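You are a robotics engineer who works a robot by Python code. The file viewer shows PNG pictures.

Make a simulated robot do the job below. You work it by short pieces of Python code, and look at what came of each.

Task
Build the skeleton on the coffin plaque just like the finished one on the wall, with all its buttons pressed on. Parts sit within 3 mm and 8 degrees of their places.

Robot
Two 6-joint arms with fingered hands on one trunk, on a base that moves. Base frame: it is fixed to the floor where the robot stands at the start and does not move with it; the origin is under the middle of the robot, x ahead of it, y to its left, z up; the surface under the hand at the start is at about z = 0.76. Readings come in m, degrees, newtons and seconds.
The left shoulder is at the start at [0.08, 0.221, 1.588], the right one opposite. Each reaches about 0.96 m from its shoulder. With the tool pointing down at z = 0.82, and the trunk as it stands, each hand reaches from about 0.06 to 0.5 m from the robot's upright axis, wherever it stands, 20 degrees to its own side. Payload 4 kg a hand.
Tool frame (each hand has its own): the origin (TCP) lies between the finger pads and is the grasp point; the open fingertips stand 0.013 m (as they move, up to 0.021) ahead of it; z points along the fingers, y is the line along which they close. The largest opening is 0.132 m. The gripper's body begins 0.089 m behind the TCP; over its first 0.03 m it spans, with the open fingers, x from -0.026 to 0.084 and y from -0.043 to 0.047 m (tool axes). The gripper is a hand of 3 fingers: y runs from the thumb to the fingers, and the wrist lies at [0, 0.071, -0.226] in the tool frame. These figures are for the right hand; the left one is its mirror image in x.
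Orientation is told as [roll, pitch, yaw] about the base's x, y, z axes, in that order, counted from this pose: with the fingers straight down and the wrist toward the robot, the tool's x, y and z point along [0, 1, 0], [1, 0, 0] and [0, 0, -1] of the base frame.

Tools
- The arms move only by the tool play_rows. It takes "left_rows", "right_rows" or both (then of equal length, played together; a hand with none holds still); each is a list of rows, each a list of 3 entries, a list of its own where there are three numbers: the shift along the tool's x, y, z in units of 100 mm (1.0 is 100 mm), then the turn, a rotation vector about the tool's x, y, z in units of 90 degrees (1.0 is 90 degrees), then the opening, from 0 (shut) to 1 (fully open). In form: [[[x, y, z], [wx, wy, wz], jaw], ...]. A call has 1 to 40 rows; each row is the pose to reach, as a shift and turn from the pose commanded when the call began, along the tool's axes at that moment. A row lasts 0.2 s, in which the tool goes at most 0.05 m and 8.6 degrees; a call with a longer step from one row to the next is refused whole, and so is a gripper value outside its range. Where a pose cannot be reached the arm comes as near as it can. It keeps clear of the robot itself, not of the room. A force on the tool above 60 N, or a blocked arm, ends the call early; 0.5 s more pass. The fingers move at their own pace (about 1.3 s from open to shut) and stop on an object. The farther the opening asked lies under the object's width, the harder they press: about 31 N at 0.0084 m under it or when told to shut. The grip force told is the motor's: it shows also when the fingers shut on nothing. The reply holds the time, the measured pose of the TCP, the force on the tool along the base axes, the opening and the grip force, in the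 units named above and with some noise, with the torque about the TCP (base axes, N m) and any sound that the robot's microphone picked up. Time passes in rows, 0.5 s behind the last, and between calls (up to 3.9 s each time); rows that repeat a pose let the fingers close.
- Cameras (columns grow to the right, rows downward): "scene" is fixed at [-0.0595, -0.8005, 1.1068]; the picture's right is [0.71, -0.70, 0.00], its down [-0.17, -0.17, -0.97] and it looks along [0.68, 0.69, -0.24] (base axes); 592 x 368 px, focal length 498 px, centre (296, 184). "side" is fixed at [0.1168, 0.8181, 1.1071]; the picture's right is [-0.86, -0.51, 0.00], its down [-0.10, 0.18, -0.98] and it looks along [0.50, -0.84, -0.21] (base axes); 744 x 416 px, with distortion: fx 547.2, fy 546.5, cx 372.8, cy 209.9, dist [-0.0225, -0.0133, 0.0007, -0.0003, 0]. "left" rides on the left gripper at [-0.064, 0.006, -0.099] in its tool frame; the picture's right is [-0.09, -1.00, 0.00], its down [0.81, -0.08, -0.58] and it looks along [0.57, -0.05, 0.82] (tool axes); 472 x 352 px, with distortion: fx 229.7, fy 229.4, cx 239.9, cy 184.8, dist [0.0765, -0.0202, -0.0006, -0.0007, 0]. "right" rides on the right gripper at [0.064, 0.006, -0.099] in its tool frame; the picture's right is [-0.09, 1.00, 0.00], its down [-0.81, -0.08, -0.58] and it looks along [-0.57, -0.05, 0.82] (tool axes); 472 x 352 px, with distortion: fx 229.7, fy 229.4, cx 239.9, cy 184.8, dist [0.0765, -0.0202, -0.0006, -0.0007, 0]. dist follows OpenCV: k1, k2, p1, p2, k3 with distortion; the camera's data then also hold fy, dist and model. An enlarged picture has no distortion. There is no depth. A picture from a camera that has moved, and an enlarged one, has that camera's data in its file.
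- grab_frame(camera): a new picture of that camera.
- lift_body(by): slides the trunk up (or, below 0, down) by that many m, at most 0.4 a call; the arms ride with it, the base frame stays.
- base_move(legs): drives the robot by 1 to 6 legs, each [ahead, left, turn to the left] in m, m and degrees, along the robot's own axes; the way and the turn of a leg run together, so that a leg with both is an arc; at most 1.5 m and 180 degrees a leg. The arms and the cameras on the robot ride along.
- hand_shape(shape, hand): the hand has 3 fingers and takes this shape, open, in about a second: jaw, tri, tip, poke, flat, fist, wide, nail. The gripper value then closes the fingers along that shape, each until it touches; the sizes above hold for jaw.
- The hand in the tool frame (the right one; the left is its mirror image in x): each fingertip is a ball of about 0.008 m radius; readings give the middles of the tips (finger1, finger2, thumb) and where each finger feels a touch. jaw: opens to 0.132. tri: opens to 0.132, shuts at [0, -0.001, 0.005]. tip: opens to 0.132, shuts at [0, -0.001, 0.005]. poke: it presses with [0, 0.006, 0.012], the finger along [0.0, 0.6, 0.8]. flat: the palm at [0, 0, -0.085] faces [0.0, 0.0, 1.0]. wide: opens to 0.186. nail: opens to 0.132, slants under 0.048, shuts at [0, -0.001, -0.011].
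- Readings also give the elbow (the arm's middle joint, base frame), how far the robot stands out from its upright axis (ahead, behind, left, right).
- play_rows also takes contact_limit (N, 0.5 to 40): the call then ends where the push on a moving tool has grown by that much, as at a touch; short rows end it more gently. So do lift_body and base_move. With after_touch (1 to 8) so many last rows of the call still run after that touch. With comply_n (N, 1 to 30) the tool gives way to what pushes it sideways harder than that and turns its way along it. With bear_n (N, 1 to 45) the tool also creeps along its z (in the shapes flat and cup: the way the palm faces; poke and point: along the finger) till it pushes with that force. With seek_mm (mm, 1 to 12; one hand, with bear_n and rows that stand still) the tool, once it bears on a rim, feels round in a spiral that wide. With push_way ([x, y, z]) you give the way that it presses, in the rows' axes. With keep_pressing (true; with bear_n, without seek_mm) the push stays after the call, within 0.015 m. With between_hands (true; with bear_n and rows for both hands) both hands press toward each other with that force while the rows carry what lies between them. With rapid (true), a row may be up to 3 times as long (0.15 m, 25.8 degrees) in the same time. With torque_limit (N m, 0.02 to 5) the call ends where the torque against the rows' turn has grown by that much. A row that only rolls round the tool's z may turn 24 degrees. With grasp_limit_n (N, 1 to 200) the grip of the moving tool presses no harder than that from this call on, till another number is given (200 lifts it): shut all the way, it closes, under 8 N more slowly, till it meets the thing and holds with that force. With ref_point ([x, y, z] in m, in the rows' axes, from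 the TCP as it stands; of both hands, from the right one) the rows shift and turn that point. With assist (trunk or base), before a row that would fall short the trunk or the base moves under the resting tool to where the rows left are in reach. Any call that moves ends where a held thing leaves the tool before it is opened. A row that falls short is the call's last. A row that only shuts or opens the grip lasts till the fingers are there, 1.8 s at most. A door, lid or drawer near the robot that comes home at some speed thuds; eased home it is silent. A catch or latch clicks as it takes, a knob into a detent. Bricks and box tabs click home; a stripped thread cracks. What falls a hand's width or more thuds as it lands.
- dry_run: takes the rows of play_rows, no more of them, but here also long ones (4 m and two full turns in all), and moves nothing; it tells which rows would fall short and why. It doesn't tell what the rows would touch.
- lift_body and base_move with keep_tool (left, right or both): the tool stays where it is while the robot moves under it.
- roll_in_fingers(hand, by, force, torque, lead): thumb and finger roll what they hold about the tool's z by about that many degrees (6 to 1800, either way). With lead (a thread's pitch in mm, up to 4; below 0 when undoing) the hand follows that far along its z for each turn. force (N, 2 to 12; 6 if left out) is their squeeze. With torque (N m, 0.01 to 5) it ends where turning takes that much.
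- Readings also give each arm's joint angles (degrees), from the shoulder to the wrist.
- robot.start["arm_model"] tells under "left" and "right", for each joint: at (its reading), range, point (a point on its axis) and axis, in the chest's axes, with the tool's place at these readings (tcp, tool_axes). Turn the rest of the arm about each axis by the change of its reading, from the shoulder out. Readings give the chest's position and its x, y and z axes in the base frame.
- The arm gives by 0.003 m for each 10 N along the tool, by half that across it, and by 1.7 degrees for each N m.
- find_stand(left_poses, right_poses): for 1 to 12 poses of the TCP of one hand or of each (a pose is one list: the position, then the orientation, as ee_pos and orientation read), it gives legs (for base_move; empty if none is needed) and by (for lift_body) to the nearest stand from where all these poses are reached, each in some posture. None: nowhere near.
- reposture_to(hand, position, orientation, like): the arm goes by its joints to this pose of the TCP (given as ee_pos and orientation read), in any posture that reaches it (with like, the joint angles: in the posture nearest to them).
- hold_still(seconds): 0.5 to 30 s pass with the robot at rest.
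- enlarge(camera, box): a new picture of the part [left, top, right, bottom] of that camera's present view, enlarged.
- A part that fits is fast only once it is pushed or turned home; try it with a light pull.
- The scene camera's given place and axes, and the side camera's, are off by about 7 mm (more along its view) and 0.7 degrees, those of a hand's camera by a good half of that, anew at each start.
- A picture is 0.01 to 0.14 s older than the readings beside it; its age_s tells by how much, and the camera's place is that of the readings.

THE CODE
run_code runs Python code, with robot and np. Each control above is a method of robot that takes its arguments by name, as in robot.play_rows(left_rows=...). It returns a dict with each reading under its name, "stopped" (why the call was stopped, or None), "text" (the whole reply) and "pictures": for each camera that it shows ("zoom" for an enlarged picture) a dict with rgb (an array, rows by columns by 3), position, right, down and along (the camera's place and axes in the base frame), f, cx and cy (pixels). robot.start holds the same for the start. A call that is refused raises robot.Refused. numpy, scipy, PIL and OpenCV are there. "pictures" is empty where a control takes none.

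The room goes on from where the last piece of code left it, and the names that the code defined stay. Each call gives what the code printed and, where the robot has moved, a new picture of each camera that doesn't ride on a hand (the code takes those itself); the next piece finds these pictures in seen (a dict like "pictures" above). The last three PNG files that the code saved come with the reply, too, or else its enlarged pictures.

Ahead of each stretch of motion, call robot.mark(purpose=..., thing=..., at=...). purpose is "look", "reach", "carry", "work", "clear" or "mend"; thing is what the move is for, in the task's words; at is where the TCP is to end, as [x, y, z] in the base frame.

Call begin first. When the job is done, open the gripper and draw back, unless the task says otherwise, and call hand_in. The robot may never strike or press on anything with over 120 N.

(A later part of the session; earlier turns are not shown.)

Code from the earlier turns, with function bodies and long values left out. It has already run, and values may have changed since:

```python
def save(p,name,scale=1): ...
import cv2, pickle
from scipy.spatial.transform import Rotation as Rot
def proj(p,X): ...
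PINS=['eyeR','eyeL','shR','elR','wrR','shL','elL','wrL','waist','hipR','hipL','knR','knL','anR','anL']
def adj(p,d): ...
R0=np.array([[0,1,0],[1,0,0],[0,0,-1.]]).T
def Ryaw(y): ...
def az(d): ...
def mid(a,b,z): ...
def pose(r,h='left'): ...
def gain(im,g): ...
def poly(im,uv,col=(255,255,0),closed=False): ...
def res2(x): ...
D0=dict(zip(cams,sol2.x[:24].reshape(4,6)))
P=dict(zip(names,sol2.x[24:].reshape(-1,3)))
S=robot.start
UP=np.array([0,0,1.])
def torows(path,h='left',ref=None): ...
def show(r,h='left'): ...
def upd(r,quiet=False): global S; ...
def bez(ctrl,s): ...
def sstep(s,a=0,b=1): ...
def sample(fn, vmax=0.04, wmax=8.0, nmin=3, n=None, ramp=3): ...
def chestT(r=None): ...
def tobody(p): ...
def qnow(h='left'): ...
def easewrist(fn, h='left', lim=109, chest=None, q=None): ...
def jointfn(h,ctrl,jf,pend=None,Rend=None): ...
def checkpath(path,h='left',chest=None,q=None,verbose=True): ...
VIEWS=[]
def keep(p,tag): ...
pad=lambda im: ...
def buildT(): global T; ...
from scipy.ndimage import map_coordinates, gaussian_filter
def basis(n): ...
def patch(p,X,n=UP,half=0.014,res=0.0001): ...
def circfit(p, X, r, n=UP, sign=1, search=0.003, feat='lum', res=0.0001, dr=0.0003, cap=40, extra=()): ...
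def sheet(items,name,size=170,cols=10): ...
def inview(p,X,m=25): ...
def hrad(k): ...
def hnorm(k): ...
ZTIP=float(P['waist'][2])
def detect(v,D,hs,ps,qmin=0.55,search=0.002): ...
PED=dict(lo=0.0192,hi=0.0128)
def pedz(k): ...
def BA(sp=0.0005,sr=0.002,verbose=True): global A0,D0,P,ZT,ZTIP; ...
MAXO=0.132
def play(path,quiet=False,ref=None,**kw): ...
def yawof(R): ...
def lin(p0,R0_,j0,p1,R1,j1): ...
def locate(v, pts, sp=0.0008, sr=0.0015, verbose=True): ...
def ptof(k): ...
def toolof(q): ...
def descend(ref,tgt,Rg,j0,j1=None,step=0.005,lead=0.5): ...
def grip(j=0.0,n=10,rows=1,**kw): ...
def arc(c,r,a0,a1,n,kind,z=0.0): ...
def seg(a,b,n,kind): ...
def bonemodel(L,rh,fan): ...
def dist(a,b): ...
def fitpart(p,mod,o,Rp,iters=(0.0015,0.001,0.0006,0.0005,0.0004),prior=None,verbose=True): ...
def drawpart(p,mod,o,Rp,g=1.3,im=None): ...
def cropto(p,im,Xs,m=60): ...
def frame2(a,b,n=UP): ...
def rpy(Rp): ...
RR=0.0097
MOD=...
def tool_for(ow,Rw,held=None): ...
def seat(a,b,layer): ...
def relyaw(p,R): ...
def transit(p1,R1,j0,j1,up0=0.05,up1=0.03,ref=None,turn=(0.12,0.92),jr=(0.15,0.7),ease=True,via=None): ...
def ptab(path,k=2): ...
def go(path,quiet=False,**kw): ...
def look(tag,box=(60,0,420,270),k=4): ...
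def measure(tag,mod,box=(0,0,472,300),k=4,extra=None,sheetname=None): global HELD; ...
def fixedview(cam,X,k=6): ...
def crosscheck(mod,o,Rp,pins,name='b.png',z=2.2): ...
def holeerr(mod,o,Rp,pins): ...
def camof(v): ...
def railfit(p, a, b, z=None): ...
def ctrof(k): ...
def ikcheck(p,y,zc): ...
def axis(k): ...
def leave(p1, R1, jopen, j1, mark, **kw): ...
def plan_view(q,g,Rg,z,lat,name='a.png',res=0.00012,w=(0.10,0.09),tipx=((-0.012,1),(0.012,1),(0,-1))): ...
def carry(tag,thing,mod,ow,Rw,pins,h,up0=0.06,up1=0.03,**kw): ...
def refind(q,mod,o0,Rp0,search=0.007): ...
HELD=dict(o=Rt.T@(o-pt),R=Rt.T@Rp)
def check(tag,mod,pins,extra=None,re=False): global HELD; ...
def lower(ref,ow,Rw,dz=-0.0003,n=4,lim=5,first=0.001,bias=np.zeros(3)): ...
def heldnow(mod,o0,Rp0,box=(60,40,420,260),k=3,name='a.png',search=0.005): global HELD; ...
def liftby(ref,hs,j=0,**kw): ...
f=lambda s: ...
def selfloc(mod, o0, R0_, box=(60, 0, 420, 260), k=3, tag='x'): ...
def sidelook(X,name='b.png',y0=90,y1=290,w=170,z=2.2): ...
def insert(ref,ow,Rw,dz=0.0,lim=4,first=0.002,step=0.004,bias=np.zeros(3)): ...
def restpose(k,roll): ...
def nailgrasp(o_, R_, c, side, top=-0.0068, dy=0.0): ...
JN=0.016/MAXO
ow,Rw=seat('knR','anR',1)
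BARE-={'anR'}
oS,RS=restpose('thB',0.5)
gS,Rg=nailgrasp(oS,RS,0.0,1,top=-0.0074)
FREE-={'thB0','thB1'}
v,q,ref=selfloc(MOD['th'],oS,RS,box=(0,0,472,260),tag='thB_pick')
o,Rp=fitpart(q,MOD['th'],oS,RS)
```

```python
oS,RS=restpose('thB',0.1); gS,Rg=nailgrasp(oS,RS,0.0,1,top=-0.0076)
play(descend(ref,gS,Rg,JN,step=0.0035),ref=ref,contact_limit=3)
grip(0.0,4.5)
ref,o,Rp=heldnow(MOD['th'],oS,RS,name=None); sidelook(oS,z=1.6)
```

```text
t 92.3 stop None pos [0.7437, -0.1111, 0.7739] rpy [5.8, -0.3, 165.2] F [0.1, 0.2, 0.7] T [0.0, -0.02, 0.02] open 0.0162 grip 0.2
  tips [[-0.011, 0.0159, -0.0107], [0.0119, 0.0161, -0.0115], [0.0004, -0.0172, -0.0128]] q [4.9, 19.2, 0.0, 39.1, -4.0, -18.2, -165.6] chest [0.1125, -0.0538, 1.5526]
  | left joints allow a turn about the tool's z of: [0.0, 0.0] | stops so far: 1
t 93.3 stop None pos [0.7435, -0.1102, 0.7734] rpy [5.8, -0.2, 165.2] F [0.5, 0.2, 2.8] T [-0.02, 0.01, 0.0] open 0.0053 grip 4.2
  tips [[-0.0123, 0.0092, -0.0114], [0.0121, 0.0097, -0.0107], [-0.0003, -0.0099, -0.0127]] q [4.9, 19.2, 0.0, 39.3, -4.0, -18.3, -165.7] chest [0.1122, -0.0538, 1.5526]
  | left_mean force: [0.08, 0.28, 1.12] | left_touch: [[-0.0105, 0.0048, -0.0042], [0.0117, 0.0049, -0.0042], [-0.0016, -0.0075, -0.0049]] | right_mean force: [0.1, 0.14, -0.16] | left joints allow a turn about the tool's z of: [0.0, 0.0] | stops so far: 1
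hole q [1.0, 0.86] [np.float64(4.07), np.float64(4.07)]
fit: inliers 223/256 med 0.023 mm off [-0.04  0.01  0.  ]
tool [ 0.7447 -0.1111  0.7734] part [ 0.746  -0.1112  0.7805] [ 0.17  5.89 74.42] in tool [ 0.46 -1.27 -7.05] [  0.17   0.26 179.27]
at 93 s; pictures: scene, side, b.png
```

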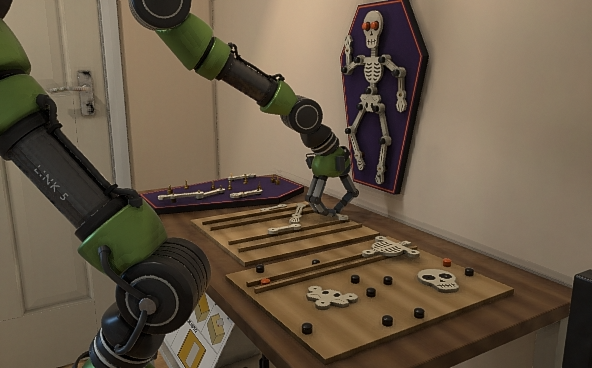

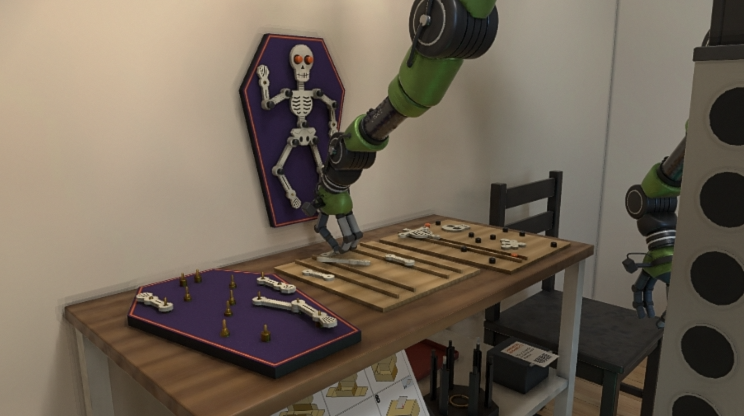

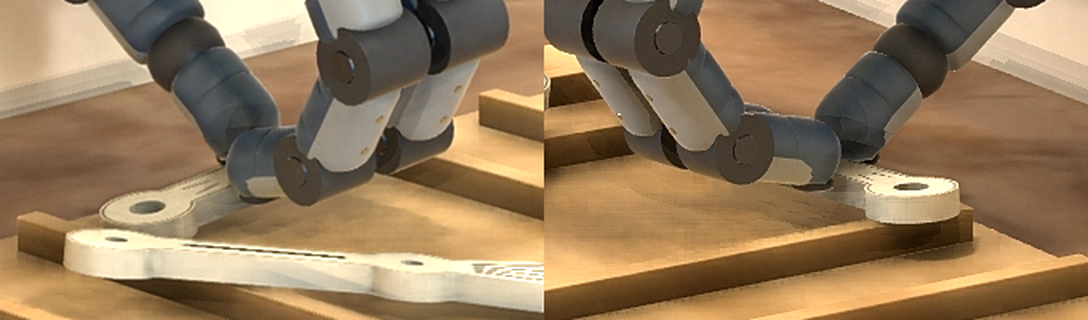

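```python
ow,Rw=seat('hipL','knL',0)
v,q,ref,o,Rp=carry('thL_hover','second thigh bone',MOD['th'],ow,Rw,['hipL','knL'],0.0255,up0=0.06,up1=0.025,turn=(0.03,0.85))
```

```text
[[743, -110, 784, 6, 0, 165], [728, -30, 825, 4, 0, -178], [706, 87, 831, 2, 0, -161], [684, 204, 830, 1, 0, -146], [668, 292, 815, 0, 0, -138], [668, 292, 808, 0, 0, -138]]
rows 14 ikerr 0.0000 margins [ 56.  63.  43. 141.  73.   6.] maxstep [ 5.  5. 10.  6.  6.  8.] end [  51.    1.   72.  -21.  -36. -148.]
t 96.6 stop None pos [0.6663, 0.292, 0.8052] rpy [-0.1, 0.0, -137.9] F [0.2, -0.3, -0.6] T [0.01, 0.0, 0.0] open 0.0041 grip 4.8
  tips [[-0.0123, 0.0092, -0.0114], [0.0121, 0.0097, -0.0107], [-0.0003, -0.0099, -0.0127]] q [52.0, 0.9, 0.0, 70.4, -21.2, -34.6, -147.9] chest [0.1127, -0.0532, 1.5532]
  | left_touch: [[-0.0109, 0.0041, -0.0042], [0.0128, 0.0044, -0.0041], [0.0011, -0.0081, -0.0027]] | left joints allow a turn about the tool's z of: [10.0, -340.0] | stops so far: 1
['p_shL', 'p_waist']
locate n 2 dpos [0.08 1.07 0.29] drot [0.01 0.02 0.04] res px [0.3 0.4]
hole q [0.72, 1.0] [np.float64(4.03), np.float64(4.04)]
fit: inliers 227/256 med 0.020 mm off [-0.04  0.02  0.01]
slip mm [ 0.09 -0.59  0.43] deg [-3.96  0.01 -0.07]
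tool [0.6663 0.2908 0.806 ] part [0.6681 0.2916 0.8126] [  4.19   0.12 131.36] in tool [ 0.6 -1.9 -6.6]
hole-pin mm {'hipL': [-0.86, -1.07, 7.85], 'knL': [-1.19, -1.54, 7.69]}
at 97 s; pictures: scene, side, b.png
```

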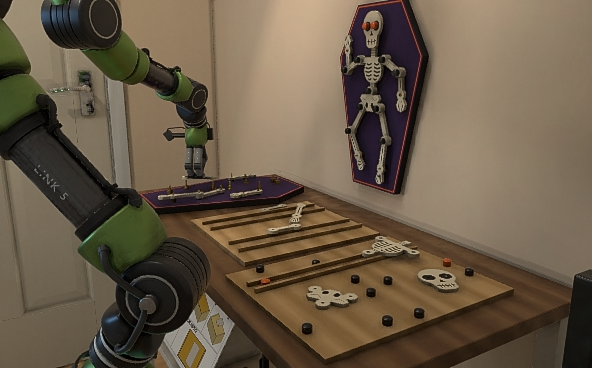

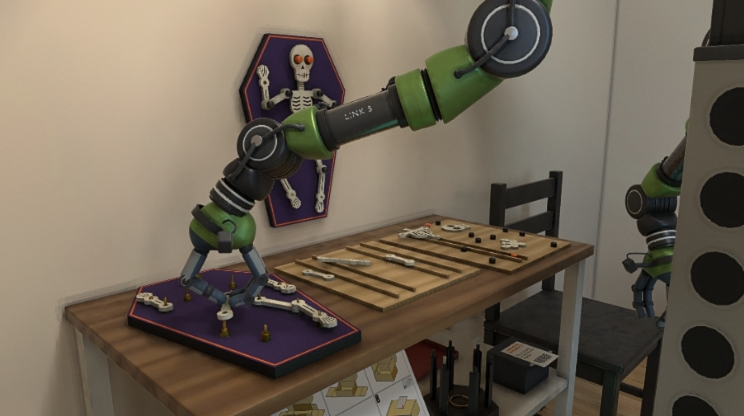

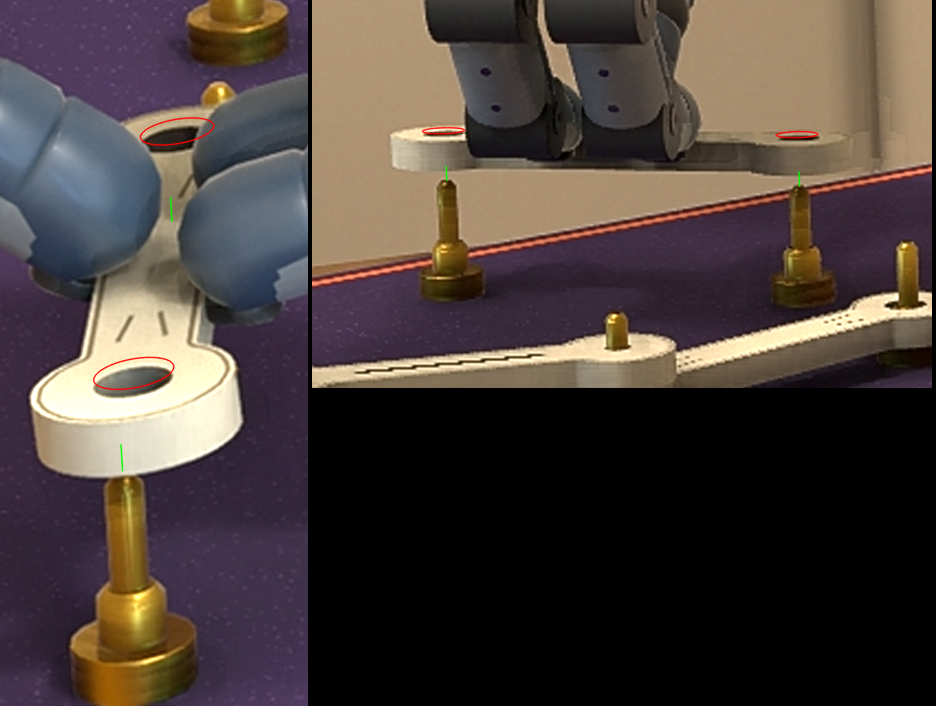

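```python
insert(ref,ow,Rw,dz=0.0003)
BARE-={'hipL','knL'}
v,q,ref,o,Rp=check('thL_seat',MOD['th'],['hipL','knL']); print('seat z',ow[2])
```

```text
t 98.7 stop None pos [0.6669, 0.2935, 0.7845] rpy [0.1, 4.1, -138.7] F [0.1, -0.9, 2.7] T [-0.07, 0.02, 0.01] open 0.0039 grip 4.3
  tips [[-0.0123, 0.0092, -0.0114], [0.0121, 0.0097, -0.0107], [-0.0007, -0.0092, -0.0129]] q [51.5, 0.9, 0.0, 65.2, -29.3, -26.5, -139.8] chest [0.1123, -0.0531, 1.5532]
  | left_touch: [[-0.0125, 0.0047, -0.0045], [0.0118, 0.0047, -0.0045], [0.0009, -0.0064, -0.0025]] | left joints allow a turn about the tool's z of: [0.0, -330.0] | stops so far: 1
['p_shL', 'p_waist']
locate n 2 dpos [-0.17  0.48 -0.64] drot [0.01 0.   0.04] res px [0.3 0.3]
hole q [0.42, 0.8] [np.float64(4.0), np.float64(4.06)]
fit: inliers 204/256 med 0.019 mm off [-0.04  0.01  0.01]
slip mm [-0.    0.69  0.2 ] deg [ 5.9  -0.02 -0.2 ]
tool [0.6675 0.2922 0.7839] part [0.6684 0.2922 0.7904] [ -5.88   0.21 130.93] in tool [ 0.5 -1.2 -6.4]
hole-pin mm {'hipL': [-0.36, -0.32, -14.28], 'knL': [-0.28, -0.43, -14.55]}
seat z 0.7898367910619783
at 99 s; pictures: scene, side, b.png
```

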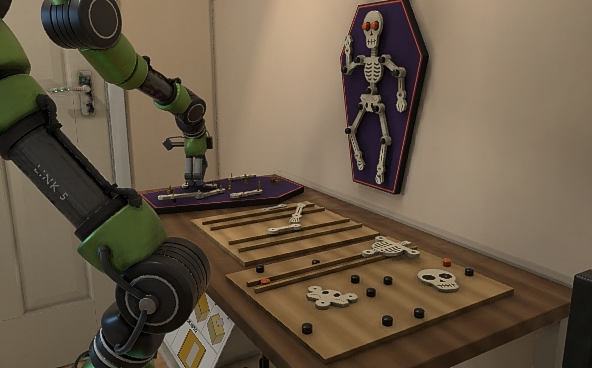

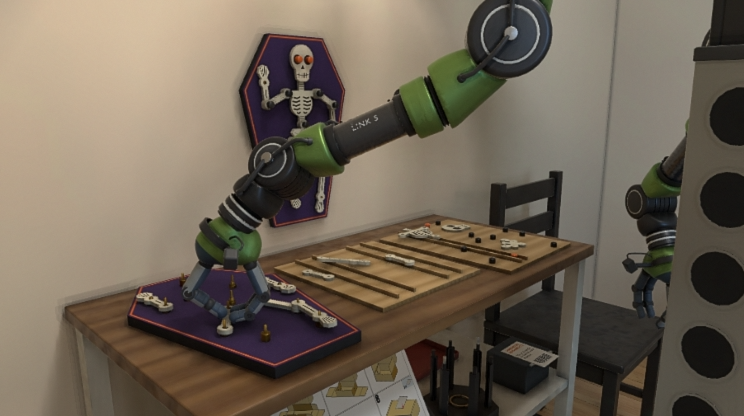

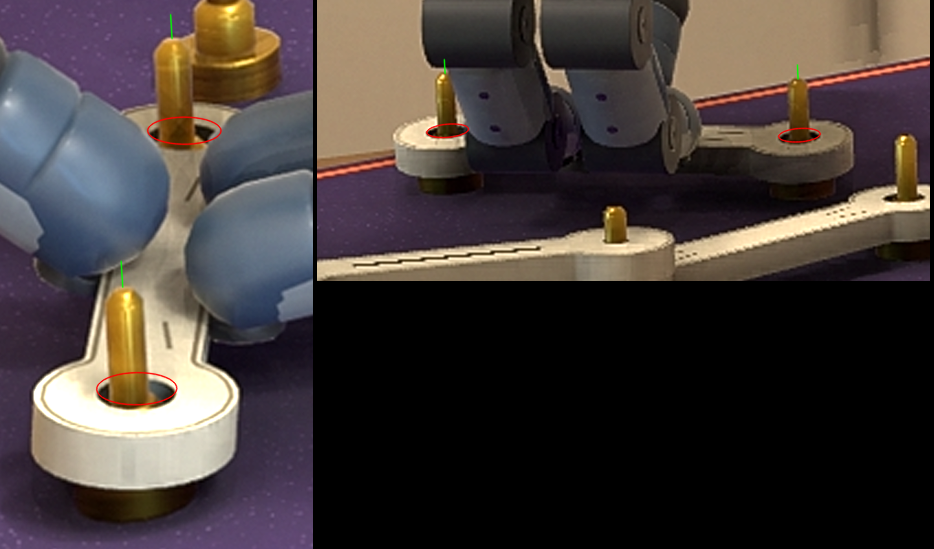

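```python
def go(path,quiet=False,**kw):
    Q,m,E=checkpath(path)
    if len(path)>40: raise Exception('too long %d'%len(path))
    d=robot.dry_run(left_rows=torows(path,ref=kw.get('ref')))['text']
    if 'every row is in reach' not in d: raise Exception(d)
    return play(path,quiet,**kw)
oS,RS=restpose('shB',-5.6); gS,Rg=nailgrasp(oS,RS,0.003,-1,top=-0.0076); print(gS,rpy(Rg@R0.T))
p0,Rr=pose(S); path=[(p0,Rr,0.011/MAXO)]+transit(gS-Rg[:,2]*0.015,Rg,0.011/MAXO,JN,up0=0.055,up1=0.035,jr=(0.3,0.8),turn=(0.10,0.95)); ptab(path,3); checkpath(path)
save(np.zeros((8,8,3)),'a.png')
```

```text
[ 0.7003 -0.0453  0.7755] [ -6.37  -5.57 126.21]
[[667, 294, 784, 0, 4, -139], [669, 274, 821, 0, 4, -129], [672, 241, 830, -1, 3, -104], [675, 208, 833, -1, 2, -80], [678, 175, 835, -2, 1, -55], [682, 141, 836, -2, 0, -31], [685, 107, 836, -3, -1, -6], [688, 74, 836, -4, -2, 18], [691, 42, 834, -4, -3, 43], [694, 12, 832, -5, -3, 67], [697, -15, 827, -6, -4, 92], [699, -39, 817, -6, -5, 116], [700, -47, 790, -6, -6, 126], [700, -47, 790, -6, -6, 126]]
rows 37 ikerr 0.0000 margins [ 56.  64.  52. 120.   4.  30.] maxstep [ 3.  2.  5.  7.  8. 13.] end [  9.   7.  62.  23. -39. 129.]
at 99 s; pictures: a.png
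```

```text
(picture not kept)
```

```python
robot.mark(purpose='reach',thing='second shin bone',at=gS.tolist()); go(path)
FREE-={'shB0','shB1'}
v,q,ref=selfloc(MOD['sh'],oS,RS,box=(0,0,472,260),tag='shB_pick'); print(ref[0],'to go (tool axes)',Rg.T@(gS-ref[0])*1000,np.degrees(Rot.from_matrix(ref[1].T@Rg).as_rotvec()))
o,Rp=fitpart(q,MOD['sh'],oS,RS); print(o,rpy(Rp)); sidelook(oS,z=1.6); sidelook(P['knL']*0.5+P['hipL']*0.5-[0,0,0.012],'a.png',w=190,z=1.6)
```

```text
rows 37 ikerr 0.0000 margins [ 56.  64.  52. 120.   4.  30.] maxstep [ 3.  2.  5.  7.  8. 13.] end [  9.   7.  62.  23. -39. 129.]
t 107.2 stop None pos [0.7017, -0.047, 0.7886] rpy [-6.5, -6.0, 126.2] F [-0.7, 0.1, -0.3] T [0.02, -0.02, 0.01] open 0.0151 grip 0.1
  tips [[-0.0127, 0.0148, -0.0096], [0.0128, 0.0169, -0.0109], [-0.0004, -0.017, -0.0116]] q [9.4, 7.0, 0.0, 60.7, 23.5, -38.2, 127.8] chest [0.1131, -0.0538, 1.5523]
  | left joints allow a turn about the tool's z of: [90.0, -20.0] | stops so far: 1
locate n 4 dpos [-0.66  0.43 -1.24] drot [-0.03  0.02  0.1 ] res px [0.2 0.5 0.3 0.2]
[ 0.7012 -0.0469  0.7888] to go (tool axes) [ 1.2717  0.4552 13.2712] [ 0.5249  0.276  -0.0335]
fit: inliers 218/240 med 0.038 mm off [-0.04 -0.05 -0.02]
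[ 0.7028 -0.0449  0.7838] [  -5.65    6.63 -144.42]
at 107 s; pictures: scene, side, b.png, a.png
```

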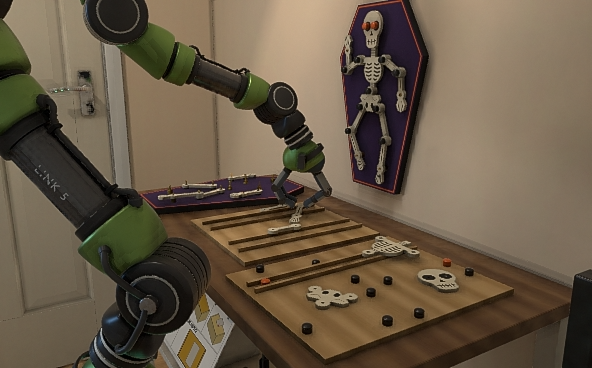

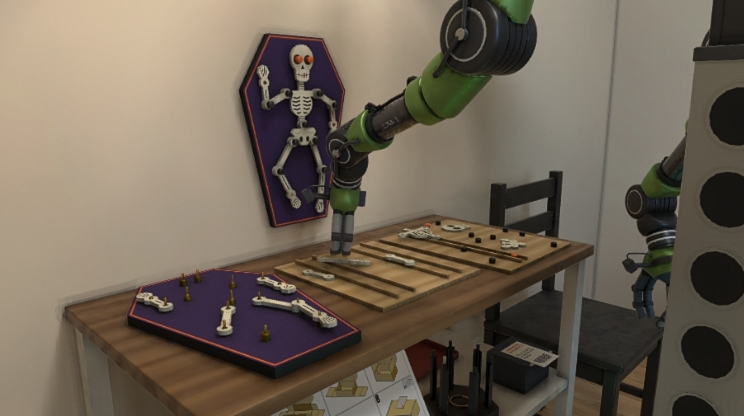

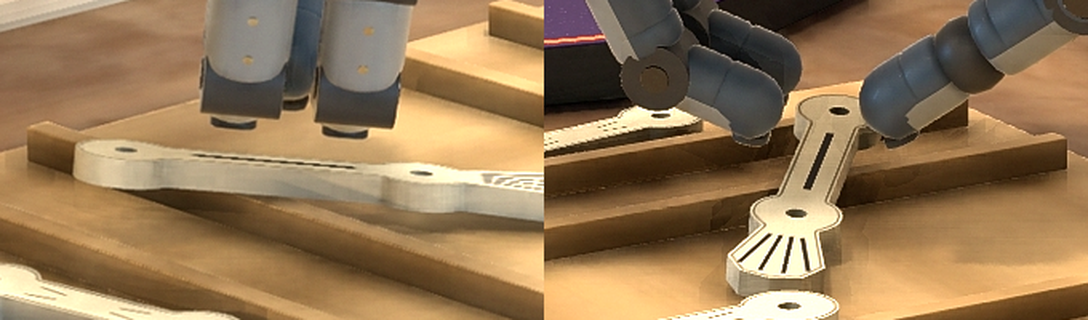

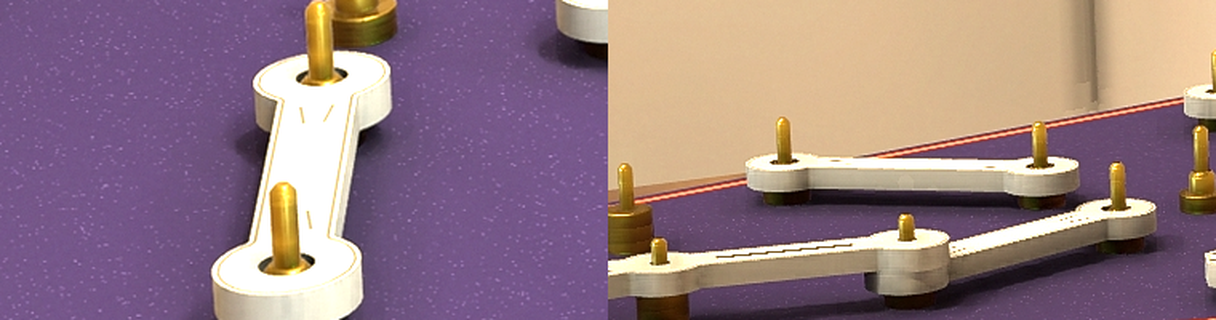

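```python
def tipfit(q,k,search=0.0025,L=0.0045):
    C=P[k].copy(); C[2]=ZTIP-0.002; d=C-q['position']; dist_=np.linalg.norm(d); d/=dist_
    u=UP-d*d[2]; su=np.linalg.norm(u); u/=su; w=np.cross(d,u); res=0.00005; half=0.0075+search
    t=np.arange(-half,half+res/2,res); G=C+t[None,:,None]*w+t[:,None,None]*u; uv=proj(q,G).astype(np.float32)
    im=cv2.remap(q['rgb'],uv[...,0],uv[...,1],cv2.INTER_CUBIC); f=gaussian_filter(im.astype(np.float32),(1.5,1.5,0))
    g=(f[...,0]*0.5+f[...,1]*0.5-f[...,2])/(f[...,0]*0.5+f[...,1]*0.5+f[...,2]+12)
    a=np.linspace(0,np.pi,25); hs=np.linspace(0,-(L-0.002)*su,10)[1:]
    N=np.r_[np.c_[np.cos(a),np.sin(a)],np.tile([1,0],(9,1)),np.tile([-1,0],(9,1))]; B=np.r_[np.zeros((25,2)),np.c_[0*hs,hs],np.c_[0*hs,hs]]
    def sc_(ox,oy):
        s=lambda r:map_coordinates(g,[(half+oy[...,None]+B[:,1]+r*N[:,1])/res,(half+ox[...,None]+B[:,0]+r*N[:,0])/res],order=1,mode='nearest')
        return np.tanh(np.maximum(s(0.00175)-s(0.00222),0)/0.25).mean(-1)
    o=np.arange(-search,search+1e-9,0.0001); ox,oy=np.meshgrid(o,o); s=sc_(ox,oy); i=np.unravel_index(s.argmax(),s.shape)
    o2=np.arange(-0.0004,0.00041,0.000025); ax,ay=np.meshgrid(ox[i]+o2,oy[i]+o2); s2=sc_(ax,ay); ww=np.clip(s2-0.9*s2.max(),0,None)+1e-12
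    x,y=(ww*ax).sum()/ww.sum(),(ww*ay).sum()/ww.sum()
    vis=gain(im,1.4); cv2.circle(vis,(int((half+x)/res),int((half+y)/res)),40,(255,0,0),1)
    return dict(C=C,uv=proj(q,C+x*w+y*u),s=float(s2.max()),off=(x,y),vis=vis[::-1].copy(),su=su)
items=[]
for tag in ('v1','faR_hover','faL_low','thR_hover','shR_hover','thL_hover','shR_seat'):
    q_=camof({v['tag']:v for v in VIEWS}[tag])
    out=[]
    for k in PINS:
        if k[:2]!='wr' and inview(q_,P[k],40):
            c=tipfit(q_,k)
            if c['s']>0.45: out.append((k,round(c['s'],2),round(c['off'][0]*1000,2),round(c['off'][1]*1000,2))); items.append((k+' %.2f'%c['s'],c['vis']))
    print(tag,[tuple(float(x) if not isinstance(x,str) else x for x in o_) for o_ in out])
sheet(items[:30],'a.png',size=120,cols=10)
oS,RS=restpose('shB',-5.6); gS,Rg=nailgrasp(oS,RS,0.003,-1,top=-0.0078)
play(descend(ref,gS,Rg,JN,step=0.0035),ref=ref,contact_limit=3)
grip(0.0,4.5)
ref,o,Rp=heldnow(MOD['sh'],oS,RS,name=None); sidelook(oS,z=1.6)
```

```text
v1 [('eyeR', 0.74, 0.2, 0.4), ('eyeL', 0.73, 0.21, 0.52), ('shR', 0.77, 0.05, 0.26), ('shL', 0.76, 0.15, 0.37), ('elL', 0.78, -0.14, 0.4), ('waist', 0.79, 0.02, 0.21), ('hipR', 0.79, -0.02, 0.09), ('hipL', 0.8, 0.02, 0.19), ('knR', 0.81, 0.02, 0.35), ('knL', 0.82, -0.01, 0.19), ('anR', 0.58, -0.07, -0.03)]
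faR_hover [('shR', 0.93, 0.03, 0.37), ('shL', 0.96, 0.02, 0.53), ('waist', 0.95, -0.02, 0.26), ('hipR', 0.94, -0.03, 0.15)]
faL_low [('eyeR', 0.97, -0.0, 0.63), ('shL', 0.95, 0.03, 0.13), ('elL', 0.67, 0.18, 0.1)]
thR_hover [('hipL', 0.92, 0.02, 0.14), ('anR', 0.91, 0.01, 0.73)]
shR_hover [('hipR', 0.93, 0.4, 1.33), ('hipL', 0.94, 0.31, 1.39), ('knL', 0.97, 0.17, 1.18), ('anL', 0.97, 0.12, 0.77)]
thL_hover [('waist', 0.94, 0.17, -0.44), ('hipR', 0.95, 0.66, -0.49), ('knL', 0.55, 1.47, -1.42)]
shR_seat [('hipL', 0.8, -0.3, -2.01), ('knR', 0.87, -0.16, -0.52), ('knL', 0.77, -0.34, -0.57), ('anR', 0.87, -0.26, -0.73), ('anL', 0.97, -0.4, -0.18)]
t 108.4 stop None pos [0.7, -0.0459, 0.7751] rpy [-6.0, -5.4, 126.5] F [0.0, 0.2, -0.9] T [0.0, 0.02, 0.01] open 0.0151 grip 0.0
  tips [[-0.0127, 0.0148, -0.0096], [0.0128, 0.0169, -0.0109], [-0.0004, -0.017, -0.0116]] q [9.8, 8.1, 0.0, 56.5, 26.3, -35.4, 125.1] chest [0.1131, -0.0539, 1.5523]
  | left joints allow a turn about the tool's z of: [80.0, -20.0] | stops so far: 1
t 109.5 stop None pos [0.6997, -0.0465, 0.7752] rpy [-6.2, -5.4, 126.6] F [-1.3, -0.7, 3.6] T [-0.01, -0.01, -0.02] open 0.0058 grip 4.5
  tips [[-0.0126, 0.0105, -0.0109], [0.0118, 0.0112, -0.0115], [0.0, -0.0103, -0.0134]] q [9.8, 8.1, 0.0, 56.7, 26.2, -35.5, 125.2] chest [0.1127, -0.0539, 1.5524]
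  | left_mean force: [0.17, 0.15, 0.83] | left_touch: [[-0.0103, 0.0044, -0.0051], [0.0144, 0.0044, -0.0049], [0.0004, -0.0067, -0.0065]] | right_mean force: [-0.18, 0.0, 0.09] | left joints allow a turn about the tool's z of: [80.0, -20.0] | stops so far: 1
hole q [0.89, 1.0] [np.float64(2.52), np.float64(2.5)]
fit: inliers 200/240 med 0.027 mm off [-0.04 -0.05 -0.02]
tool [ 0.7003 -0.0467  0.7765] part [ 0.7039 -0.0466  0.7852] [  -5.71    6.58 -145.19] in tool [-3.94 -1.27 -8.51] [-0.22  0.4  -1.09]
at 109 s; pictures: scene, side, a.png, b.png
```

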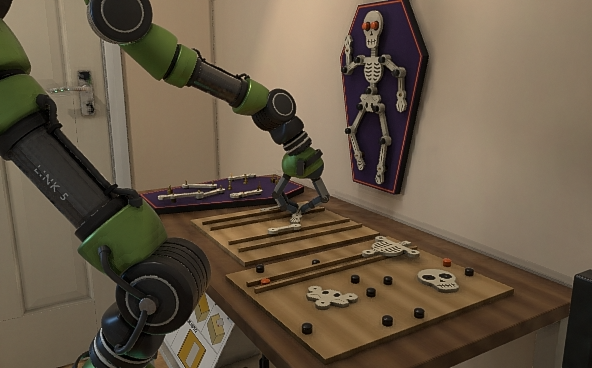

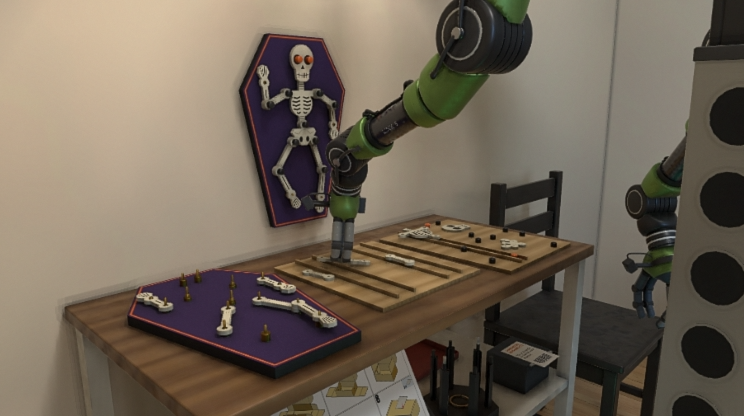

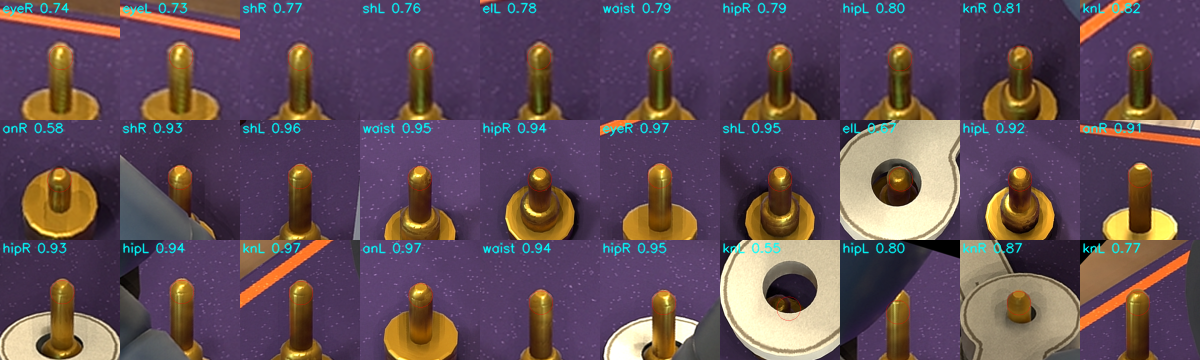

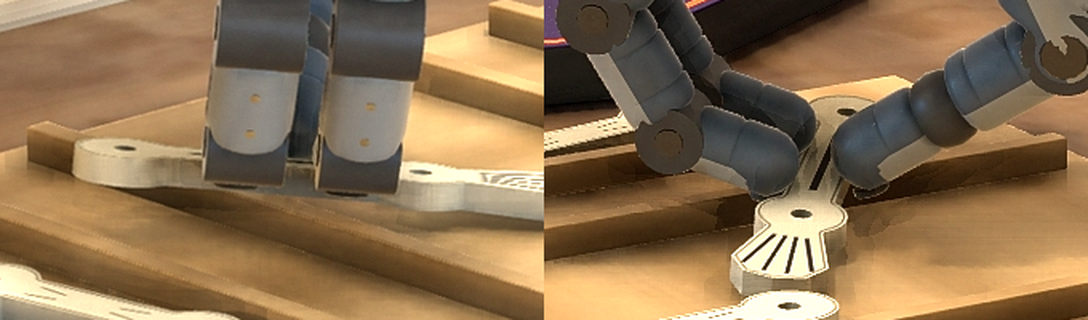

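```python
TIPS={k for k in PINS if k[:2]!='wr'}
def tipsobs(v,skip=(),smin=0.72):
    q=adj(v,D0['left']); out=[]; ks=[]
    for k in sorted(TIPS-set(skip)):
        if inview(q,P[k],40):
            c=tipfit(q,k,search=0.003)
            if c['s']>smin: out.append((c['C']+[0,0,0.0004],c['uv'])); ks.append(k)
    print('tips',ks); return out
def measure(tag,mod=None,box=(0,0,472,300),k=4,extra=None,skip=()):
    v=look(tag,box,k)
    v['obs'],it=detect(v,D0['left'],sorted(FREE),sorted(BARE-set(skip)),search=0.003); print(list(v['obs']),end=' ')
    pts=[(ptof(k),uv) for k,uv in v['obs'].items()]+tipsobs(v,skip)+(extra(v) if extra else [])
    q=locate(v,pts) if pts else adj(v,D0['left']); v['q']={a:b for a,b in q.items() if a!='rgb'}
    return v,q,toolof(q)
def check(tag,mod,pins,extra=None,dz=0.0):
    global HELD
    v,q,ref=measure(tag,None,extra=extra,skip=pins); pt,Rt=ref
    o,Rp=refind(q,mod,pt+Rt@(HELD['o']+[0,0,dz]),Rt@HELD['R'],search=0.005)
    new=dict(o=Rt.T@(o-pt),R=Rt.T@Rp); print('slip mm',np.round((new['o']-HELD['o'])*1000,2),'deg',np.round(np.degrees(Rot.from_matrix(new['R']@HELD['R'].T).as_rotvec()),2)); HELD=new
    print('tool',pt,'part',o,rpy(Rp),'in tool',np.round(HELD['o']*1000,1))
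    holeerr(mod,o,Rp,pins); crosscheck(mod,o,Rp,pins,z=1.8); return v,q,ref,o,Rp
HELD['o'][2]=-0.006
ow,Rw=seat('knL','anL',1)
v,q,ref,o,Rp=carry('shL_hover','second shin bone',MOD['sh'],ow,Rw,['knL','anL'],0.019,up0=0.06,up1=0.025)
```

```text
[[700, -46, 786, -6, -5, 127], [680, 33, 828, -5, -4, 123], [652, 148, 833, -3, -3, 117], [623, 263, 830, -1, -1, 110], [611, 311, 809, 0, 0, 107], [611, 311, 809, 0, 0, 107]]
rows 13 ikerr 0.0000 margins [ 37.  62.  59. 125.  23.  43.] maxstep [7. 4. 7. 4. 6. 9.] end [ 70.  10.  61.  36. -90.  59.]
t 112.5 stop None pos [0.6136, 0.3139, 0.8085] rpy [0.3, 0.3, 106.9] F [-0.2, 0.3, 0.9] T [-0.04, -0.02, -0.03] open 0.0042 grip 4.2
  tips [[-0.0124, 0.0094, -0.011], [0.0126, 0.0086, -0.011], [-0.0002, -0.0102, -0.0129]] q [70.9, 10.9, 0.0, 58.3, 35.6, -89.6, 57.6] chest [0.1125, -0.0526, 1.5525]
  | left_touch: [[-0.0109, 0.005, -0.0035], [0.0165, 0.0039, -0.0045], [-0.0005, -0.0088, -0.0027]] | left joints allow a turn about the tool's z of: [250.0, -100.0] | stops so far: 1
[] tips ['anR', 'hipL']
locate n 2 dpos [ 0.78 -0.35  1.61] drot [-0.1   0.03 -0.06] res px [0.4 0.2]
hole q [1.0, 1.0] [np.float64(2.49), np.float64(2.46)]
fit: inliers 194/240 med 0.022 mm off [-0.04 -0.03 -0.  ]
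slip mm [-0.1  -0.92 -0.98] deg [-3.78 -0.77 -0.48]
tool [0.6135 0.3122 0.8072] part [0.618  0.3113 0.8142] [  -3.57    0.99 -163.81] in tool [-4.  -2.2 -7. ]
hole-pin mm {'knL': [2.35, 0.18, 9.92], 'anL': [2.52, 0.04, 8.66]}
at 113 s; pictures: scene, side, b.png
```

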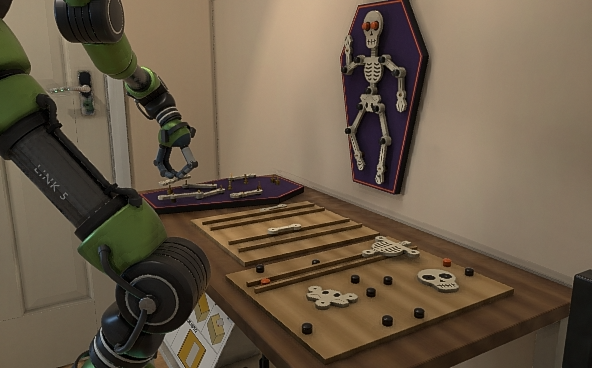

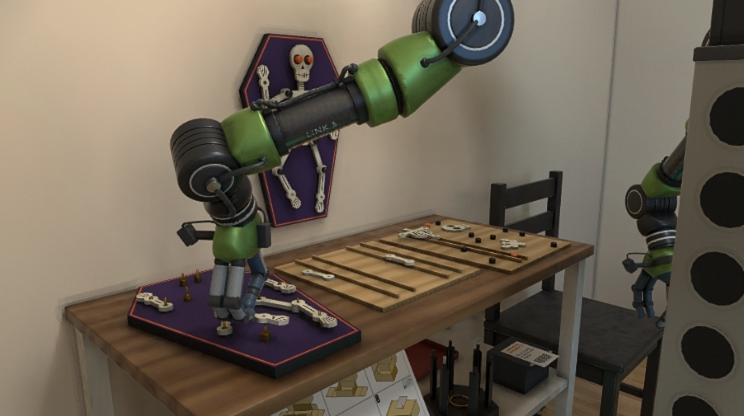

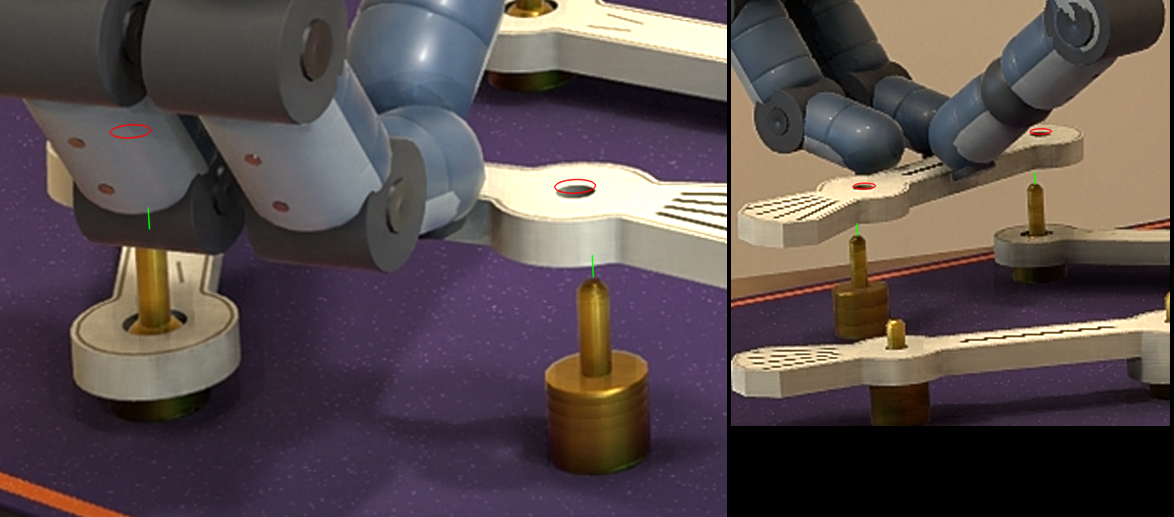

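```python
insert(ref,ow,Rw,dz=0.0008,first=0.0015,lim=3,bias=np.array([-0.0002,0,0]))
BARE-={'anL'}
v,q,ref,o,Rp=check('shL_seat',MOD['sh'],['knL','anL']); print('seat z',ow[2])
```

```text
t 114.0 stop None pos [0.6103, 0.3119, 0.7911] rpy [1.4, 3.8, 106.9] F [1.5, -1.8, 0.9] T [0.0, -0.01, -0.01] open 0.0044 grip 4.4
  tips [[-0.0124, 0.0094, -0.011], [0.0129, 0.0101, -0.0111], [-0.0002, -0.0102, -0.0129]] q [72.6, 14.9, 0.0, 48.4, 37.4, -88.5, 53.6] chest [0.1128, -0.0525, 1.5525]
  | left_touch: [[-0.0107, 0.0042, -0.0039], [0.0149, 0.0053, -0.0045], [-0.0011, -0.0079, -0.004]] | left joints allow a turn about the tool's z of: [240.0, -100.0] | stops so far: 1
[] tips ['anR']
locate n 1 dpos [-0.01 -0.32  0.13] drot [-0.01  0.    0.  ] res px [0.]
hole q [0.54, 0.4] [np.float64(2.5), np.float64(2.52)]
fit: inliers 143/240 med 0.032 mm off [ 0.   -0.05 -0.01]
slip mm [-0.08  0.28 -0.14] deg [ 2.47 -0.56  0.25]
tool [0.61   0.3113 0.7902] part [0.6146 0.3112 0.7973] [   2.29    0.22 -163.94] in tool [-4.1 -1.9 -7.1]
hole-pin mm {'knL': [-1.03, -0.29, -7.37], 'anL': [-0.9, -0.3, -7.8]}
seat z 0.7961007128458183
at 114 s; pictures: scene, side, b.png
```

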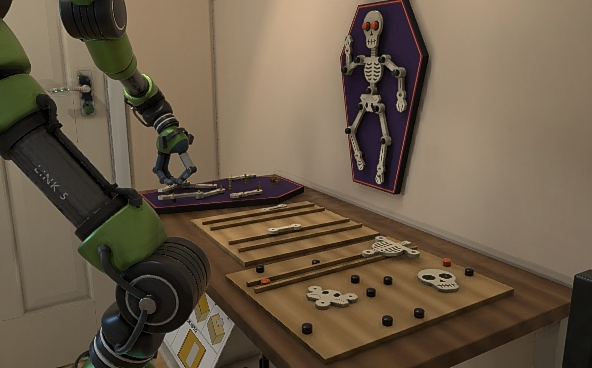

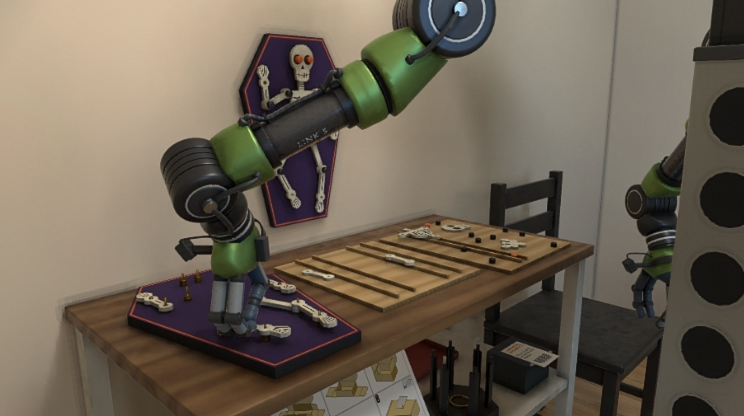

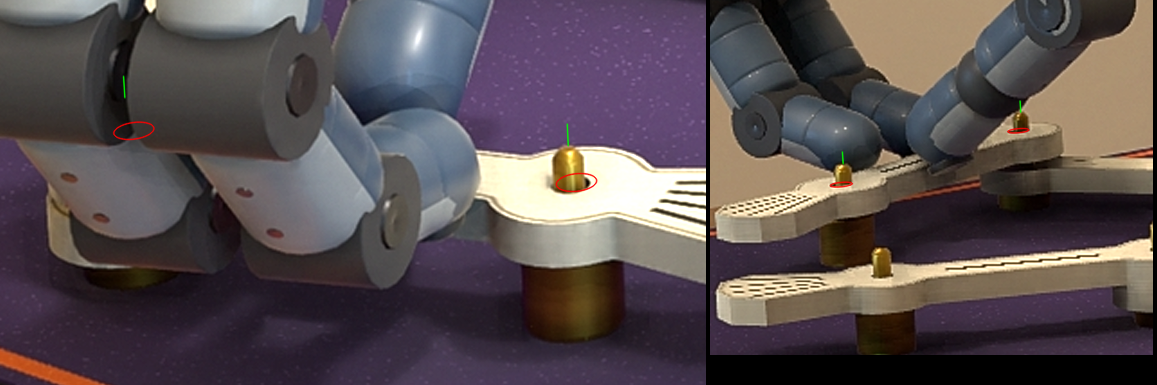

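```python
def frame3(L,R_,z=None):
    L=np.r_[L[:2],z if z else L[2]]; R_=np.r_[R_[:2],z if z else R_[2]]; y=(L-R_); y[2]=0; y/=np.linalg.norm(y); return (L+R_)/2,np.c_[np.cross(y,UP),y,UP]
def local(fr,X): v_=(X-fr[0])@fr[1]; v_[2]=0; return v_
fr=frame3(P['shL'],P['shR']); hr=[local(fr,P[k].copy()) for k in('shL','shR','waist')]; fr2=frame3(P['rbA'],P['rbB']); print(np.array(hr)*1000,np.array([local(fr2,P[k].copy()) for k in('rbA','rbB','rbW')])*1000)
a,b=hr[0][1],hr[2][0]
MOD['rb']=dict(holes=np.array([[0,a,0],[0,-a,0],[b,0,0]]),rh=0.0041,f=arc((0,a),0.0041,0,360,48,'hole')+arc((0,-a),0.0041,0,360,48,'hole')+arc((b,0),0.0041,0,360,48,'hole')+arc((0,a),RR,-42,222,50,'ring')+arc((0,-a),RR,138,402,50,'ring')+arc((b,0),RR,50,310,50,'ring'))
fr=frame3(P['hipL'],P['hipR']); hp=[local(fr,P[k].copy()) for k in('hipL','hipR','waist')]; fr2=frame3(P['pvB'],P['pvA']); print(np.array(hp)*1000,np.array([local(fr2,P[k].copy()) for k in('pvB','pvA','pvW')])*1000)
a,b=hp[0][1],hp[2][0]
MOD['pv']=dict(holes=np.array([[0,a,0],[0,-a,0],[b,0,0]]),rh=0.0025,f=arc((0,a),0.0025,0,360,40,'hole')+arc((0,-a),0.0025,0,360,40,'hole')+arc((b,0),0.0025,0,360,40,'hole')+arc((0,a),RR,25,260,50,'ring')+arc((0,-a),RR,100,335,50,'ring')+arc((b,0),RR,-130,130,50,'ring'))
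oR,RRb=frame3(P['rbA'],P['rbB']); ow,Rw=frame3(P['shL'],P['shR'],ZTIP-PED['lo']+0.006)
for zc in (1.40,1.42,1.44,1.46):
    print(zc,ikcheck(oR,az(RRb[:,1]),zc),ikcheck(ow,az(Rw[:,1]),zc))
    print('    uaA',ikcheck(ctrof('uaA')-[0,0,.007],85,zc),'->shR',ikcheck(mid('shR','elR',0.79),136,zc),'->shL',ikcheck(mid('shL','elL',0.79),-169,zc),ikcheck(mid('shL','elL',0.79),11,zc))
save(np.zeros((8,8,3)),'a.png')
```

```text
[[ -0.      41.9608   0.    ]
 [  0.     -41.9608   0.    ]
 [-65.902   -0.0533   0.    ]] [[  0.      41.9854   0.    ]
 [  0.     -41.9854   0.    ]
 [-65.9439   0.0999   0.    ]]
[[ -0.      27.9674   0.    ]
 [ -0.     -27.9674   0.    ]
 [ 35.8965  -0.0019   0.    ]] [[  0.      27.9922   0.    ]
 [  0.     -27.9922   0.    ]
 [ 35.9508  -0.0154   0.    ]]
1.4 {'D': 0.66, 'q6': 68, 'q7': 110, 'rel': 119, 'wall': 50} {'D': 0.664, 'q6': 107, 'q7': 61, 'rel': 57, 'wall': 73}
    uaA {'D': 0.576, 'q6': 94, 'q7': 87, 'rel': 85, 'wall': 77} ->shR {'D': 0.573, 'q6': 73, 'q7': 119, 'rel': 122, 'wall': 120} ->shL {'D': 0.598, 'q6': 53, 'q7': 168, 'rel': 170, 'wall': 124} {'D': 0.712, 'q6': 113, 'q7': -8, 'rel': -7, 'wall': 55}
1.42 {'D': 0.672, 'q6': 65, 'q7': 108, 'rel': 119, 'wall': 50} {'D': 0.675, 'q6': 104, 'q7': 58, 'rel': 57, 'wall': 73}
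    uaA {'D': 0.59, 'q6': 91, 'q7': 85, 'rel': 85, 'wall': 77} ->shR {'D': 0.587, 'q6': 71, 'q7': 117, 'rel': 122, 'wall': 120} ->shL {'D': 0.611, 'q6': 50, 'q7': 167, 'rel': 170, 'wall': 124} {'D': 0.723, 'q6': 103, 'q7': -7, 'rel': -7, 'wall': 55}
1.44 {'D': 0.684, 'q6': 62, 'q7': 105, 'rel': 119, 'wall': 50} {'D': 0.687, 'q6': 100, 'q7': 56, 'rel': 57, 'wall': 73}
    uaA {'D': 0.604, 'q6': 89, 'q7': 83, 'rel': 85, 'wall': 77} ->shR {'D': 0.6, 'q6': 68, 'q7': 114, 'rel': 122, 'wall': 120} ->shL {'D': 0.624, 'q6': 46, 'q7': 167, 'rel': 170, 'wall': 124} {'D': 0.734, 'q6': 102, 'q7': -7, 'rel': -7, 'wall': 55}
1.46 {'D': 0.697, 'q6': 58, 'q7': 101, 'rel': 119, 'wall': 50} {'D': 0.7, 'q6': 96, 'q7': 53, 'rel': 57, 'wall': 73}
    uaA {'D': 0.619, 'q6': 86, 'q7': 80, 'rel': 85, 'wall': 77} ->shR {'D': 0.614, 'q6': 65, 'q7': 112, 'rel': 122, 'wall': 120} ->shL {'D': 0.638, 'q6': 43, 'q7': 166, 'rel': 170, 'wall': 124} {'D': 0.746, 'q6': 101, 'q7': -7, 'rel': -7, 'wall': 55}
at 114 s; pictures: a.png
```

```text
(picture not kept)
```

```python
Rg=Ryaw(az(RRb[:,1])); gR=oR+RRb[:,1]*(-0.0020)+[0,0,0.0008]; DZ=-0.122
p0,Rr=pose(S); tg=gR+[0,0,0.030-DZ]
f=lambda s:(bez([p0,p0+[0,0,0.06],p0+[0,-0.05,0.09],tg+[0,0.15,0],tg],s),Ryaw(yawof(Rr)+(yawof(Rg)-yawof(Rr))*sstep(s,0.1,0.9))@Rot.from_rotvec(Rot.from_matrix(Ryaw(yawof(Rr)).T@Rr).as_rotvec()*(1-sstep(s,0.1,0.9))).as_matrix(),0.011/MAXO+(0.92-0.011/MAXO)*sstep(s,0.3,0.9))
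path=[(p0,Rr,0.011/MAXO)]+sample(f,vmax=0.042); ptab(path,3)
robot.mark(purpose='reach',thing='ribcage',at=gR.tolist()); go(path,True)
upd(robot.hand_shape(shape='jaw',hand='left'),True); upd(robot.lift_body(by=DZ))
FREE-={'rbA','rbB','rbW'}
v,q,ref=selfloc(MOD['rb'],oR,RRb,box=(0,0,472,260),tag='rb_pick'); print(ref[0],'to go (tool axes)',Rg.T@(gR-ref[0])*1000,np.degrees(Rot.from_matrix(ref[1].T@Rg).as_rotvec()))
o,Rp=fitpart(q,MOD['rb'],oR,RRb); print(o,rpy(Rp),oR,rpy(RRb))
plan_view(q,gR,Rg,oR[2],(0.0625,0.057),w=(0.10,0.16),res=0.0002); sidelook(P['knL']*0.5+P['anL']*0.5-[0,0,0.008],'b.png',w=190,z=1.6)
```

```text
[[610, 312, 791, 1, 4, 107], [614, 268, 847, 1, 3, 103], [627, 149, 882, 1, 2, 93], [641, 26, 903, 0, 1, 86], [654, -98, 919, 0, 0, 80], [665, -223, 932, 0, 0, 77], [670, -320, 937, 0, 0, 77], [670, -327, 937, 0, 0, 77]]
rows 20 ikerr 0.0000 margins [ 35.  63.  49. 123.  16.  62.] maxstep [7. 5. 9. 1. 4. 4.] end [-14.  27.  58.  37. -68. 110.]
t 121.9 stop None pos [0.6671, -0.3273, 0.8189] rpy [-0.1, 0.1, 77.2] F [0.9, -0.3, 0.1] T [0.05, 0.03, 0.02] open 0.1319 grip 0.1
  tips [[-0.0121, 0.0735, 0.0045], [0.012, 0.0738, 0.005], [-0.0006, -0.0748, 0.0037]] q [-13.9, 25.7, 0.0, 59.7, 37.2, -67.6, 110.5] chest [0.1123, -0.0551, 1.4307]
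  | stops so far: 1
locate n 3 dpos [-2.26  0.2  -0.33] drot [-0.02  0.03  0.05] res px [0.3 0.  0.2]
[ 0.6671 -0.3285  0.8174] to go (tool axes) [-2.7385  1.7673 32.7261] [-0.0903  0.0953 -0.0132]
fit: inliers 293/294 med 0.021 mm off [-0.05  0.04  0.  ]
[ 0.6706 -0.3255  0.7838] [  0.04   0.09 -12.77] [ 0.6706 -0.3255  0.7839] [  0.     0.   -12.72]
at 122 s; pictures: scene, side, a.png, b.png
```

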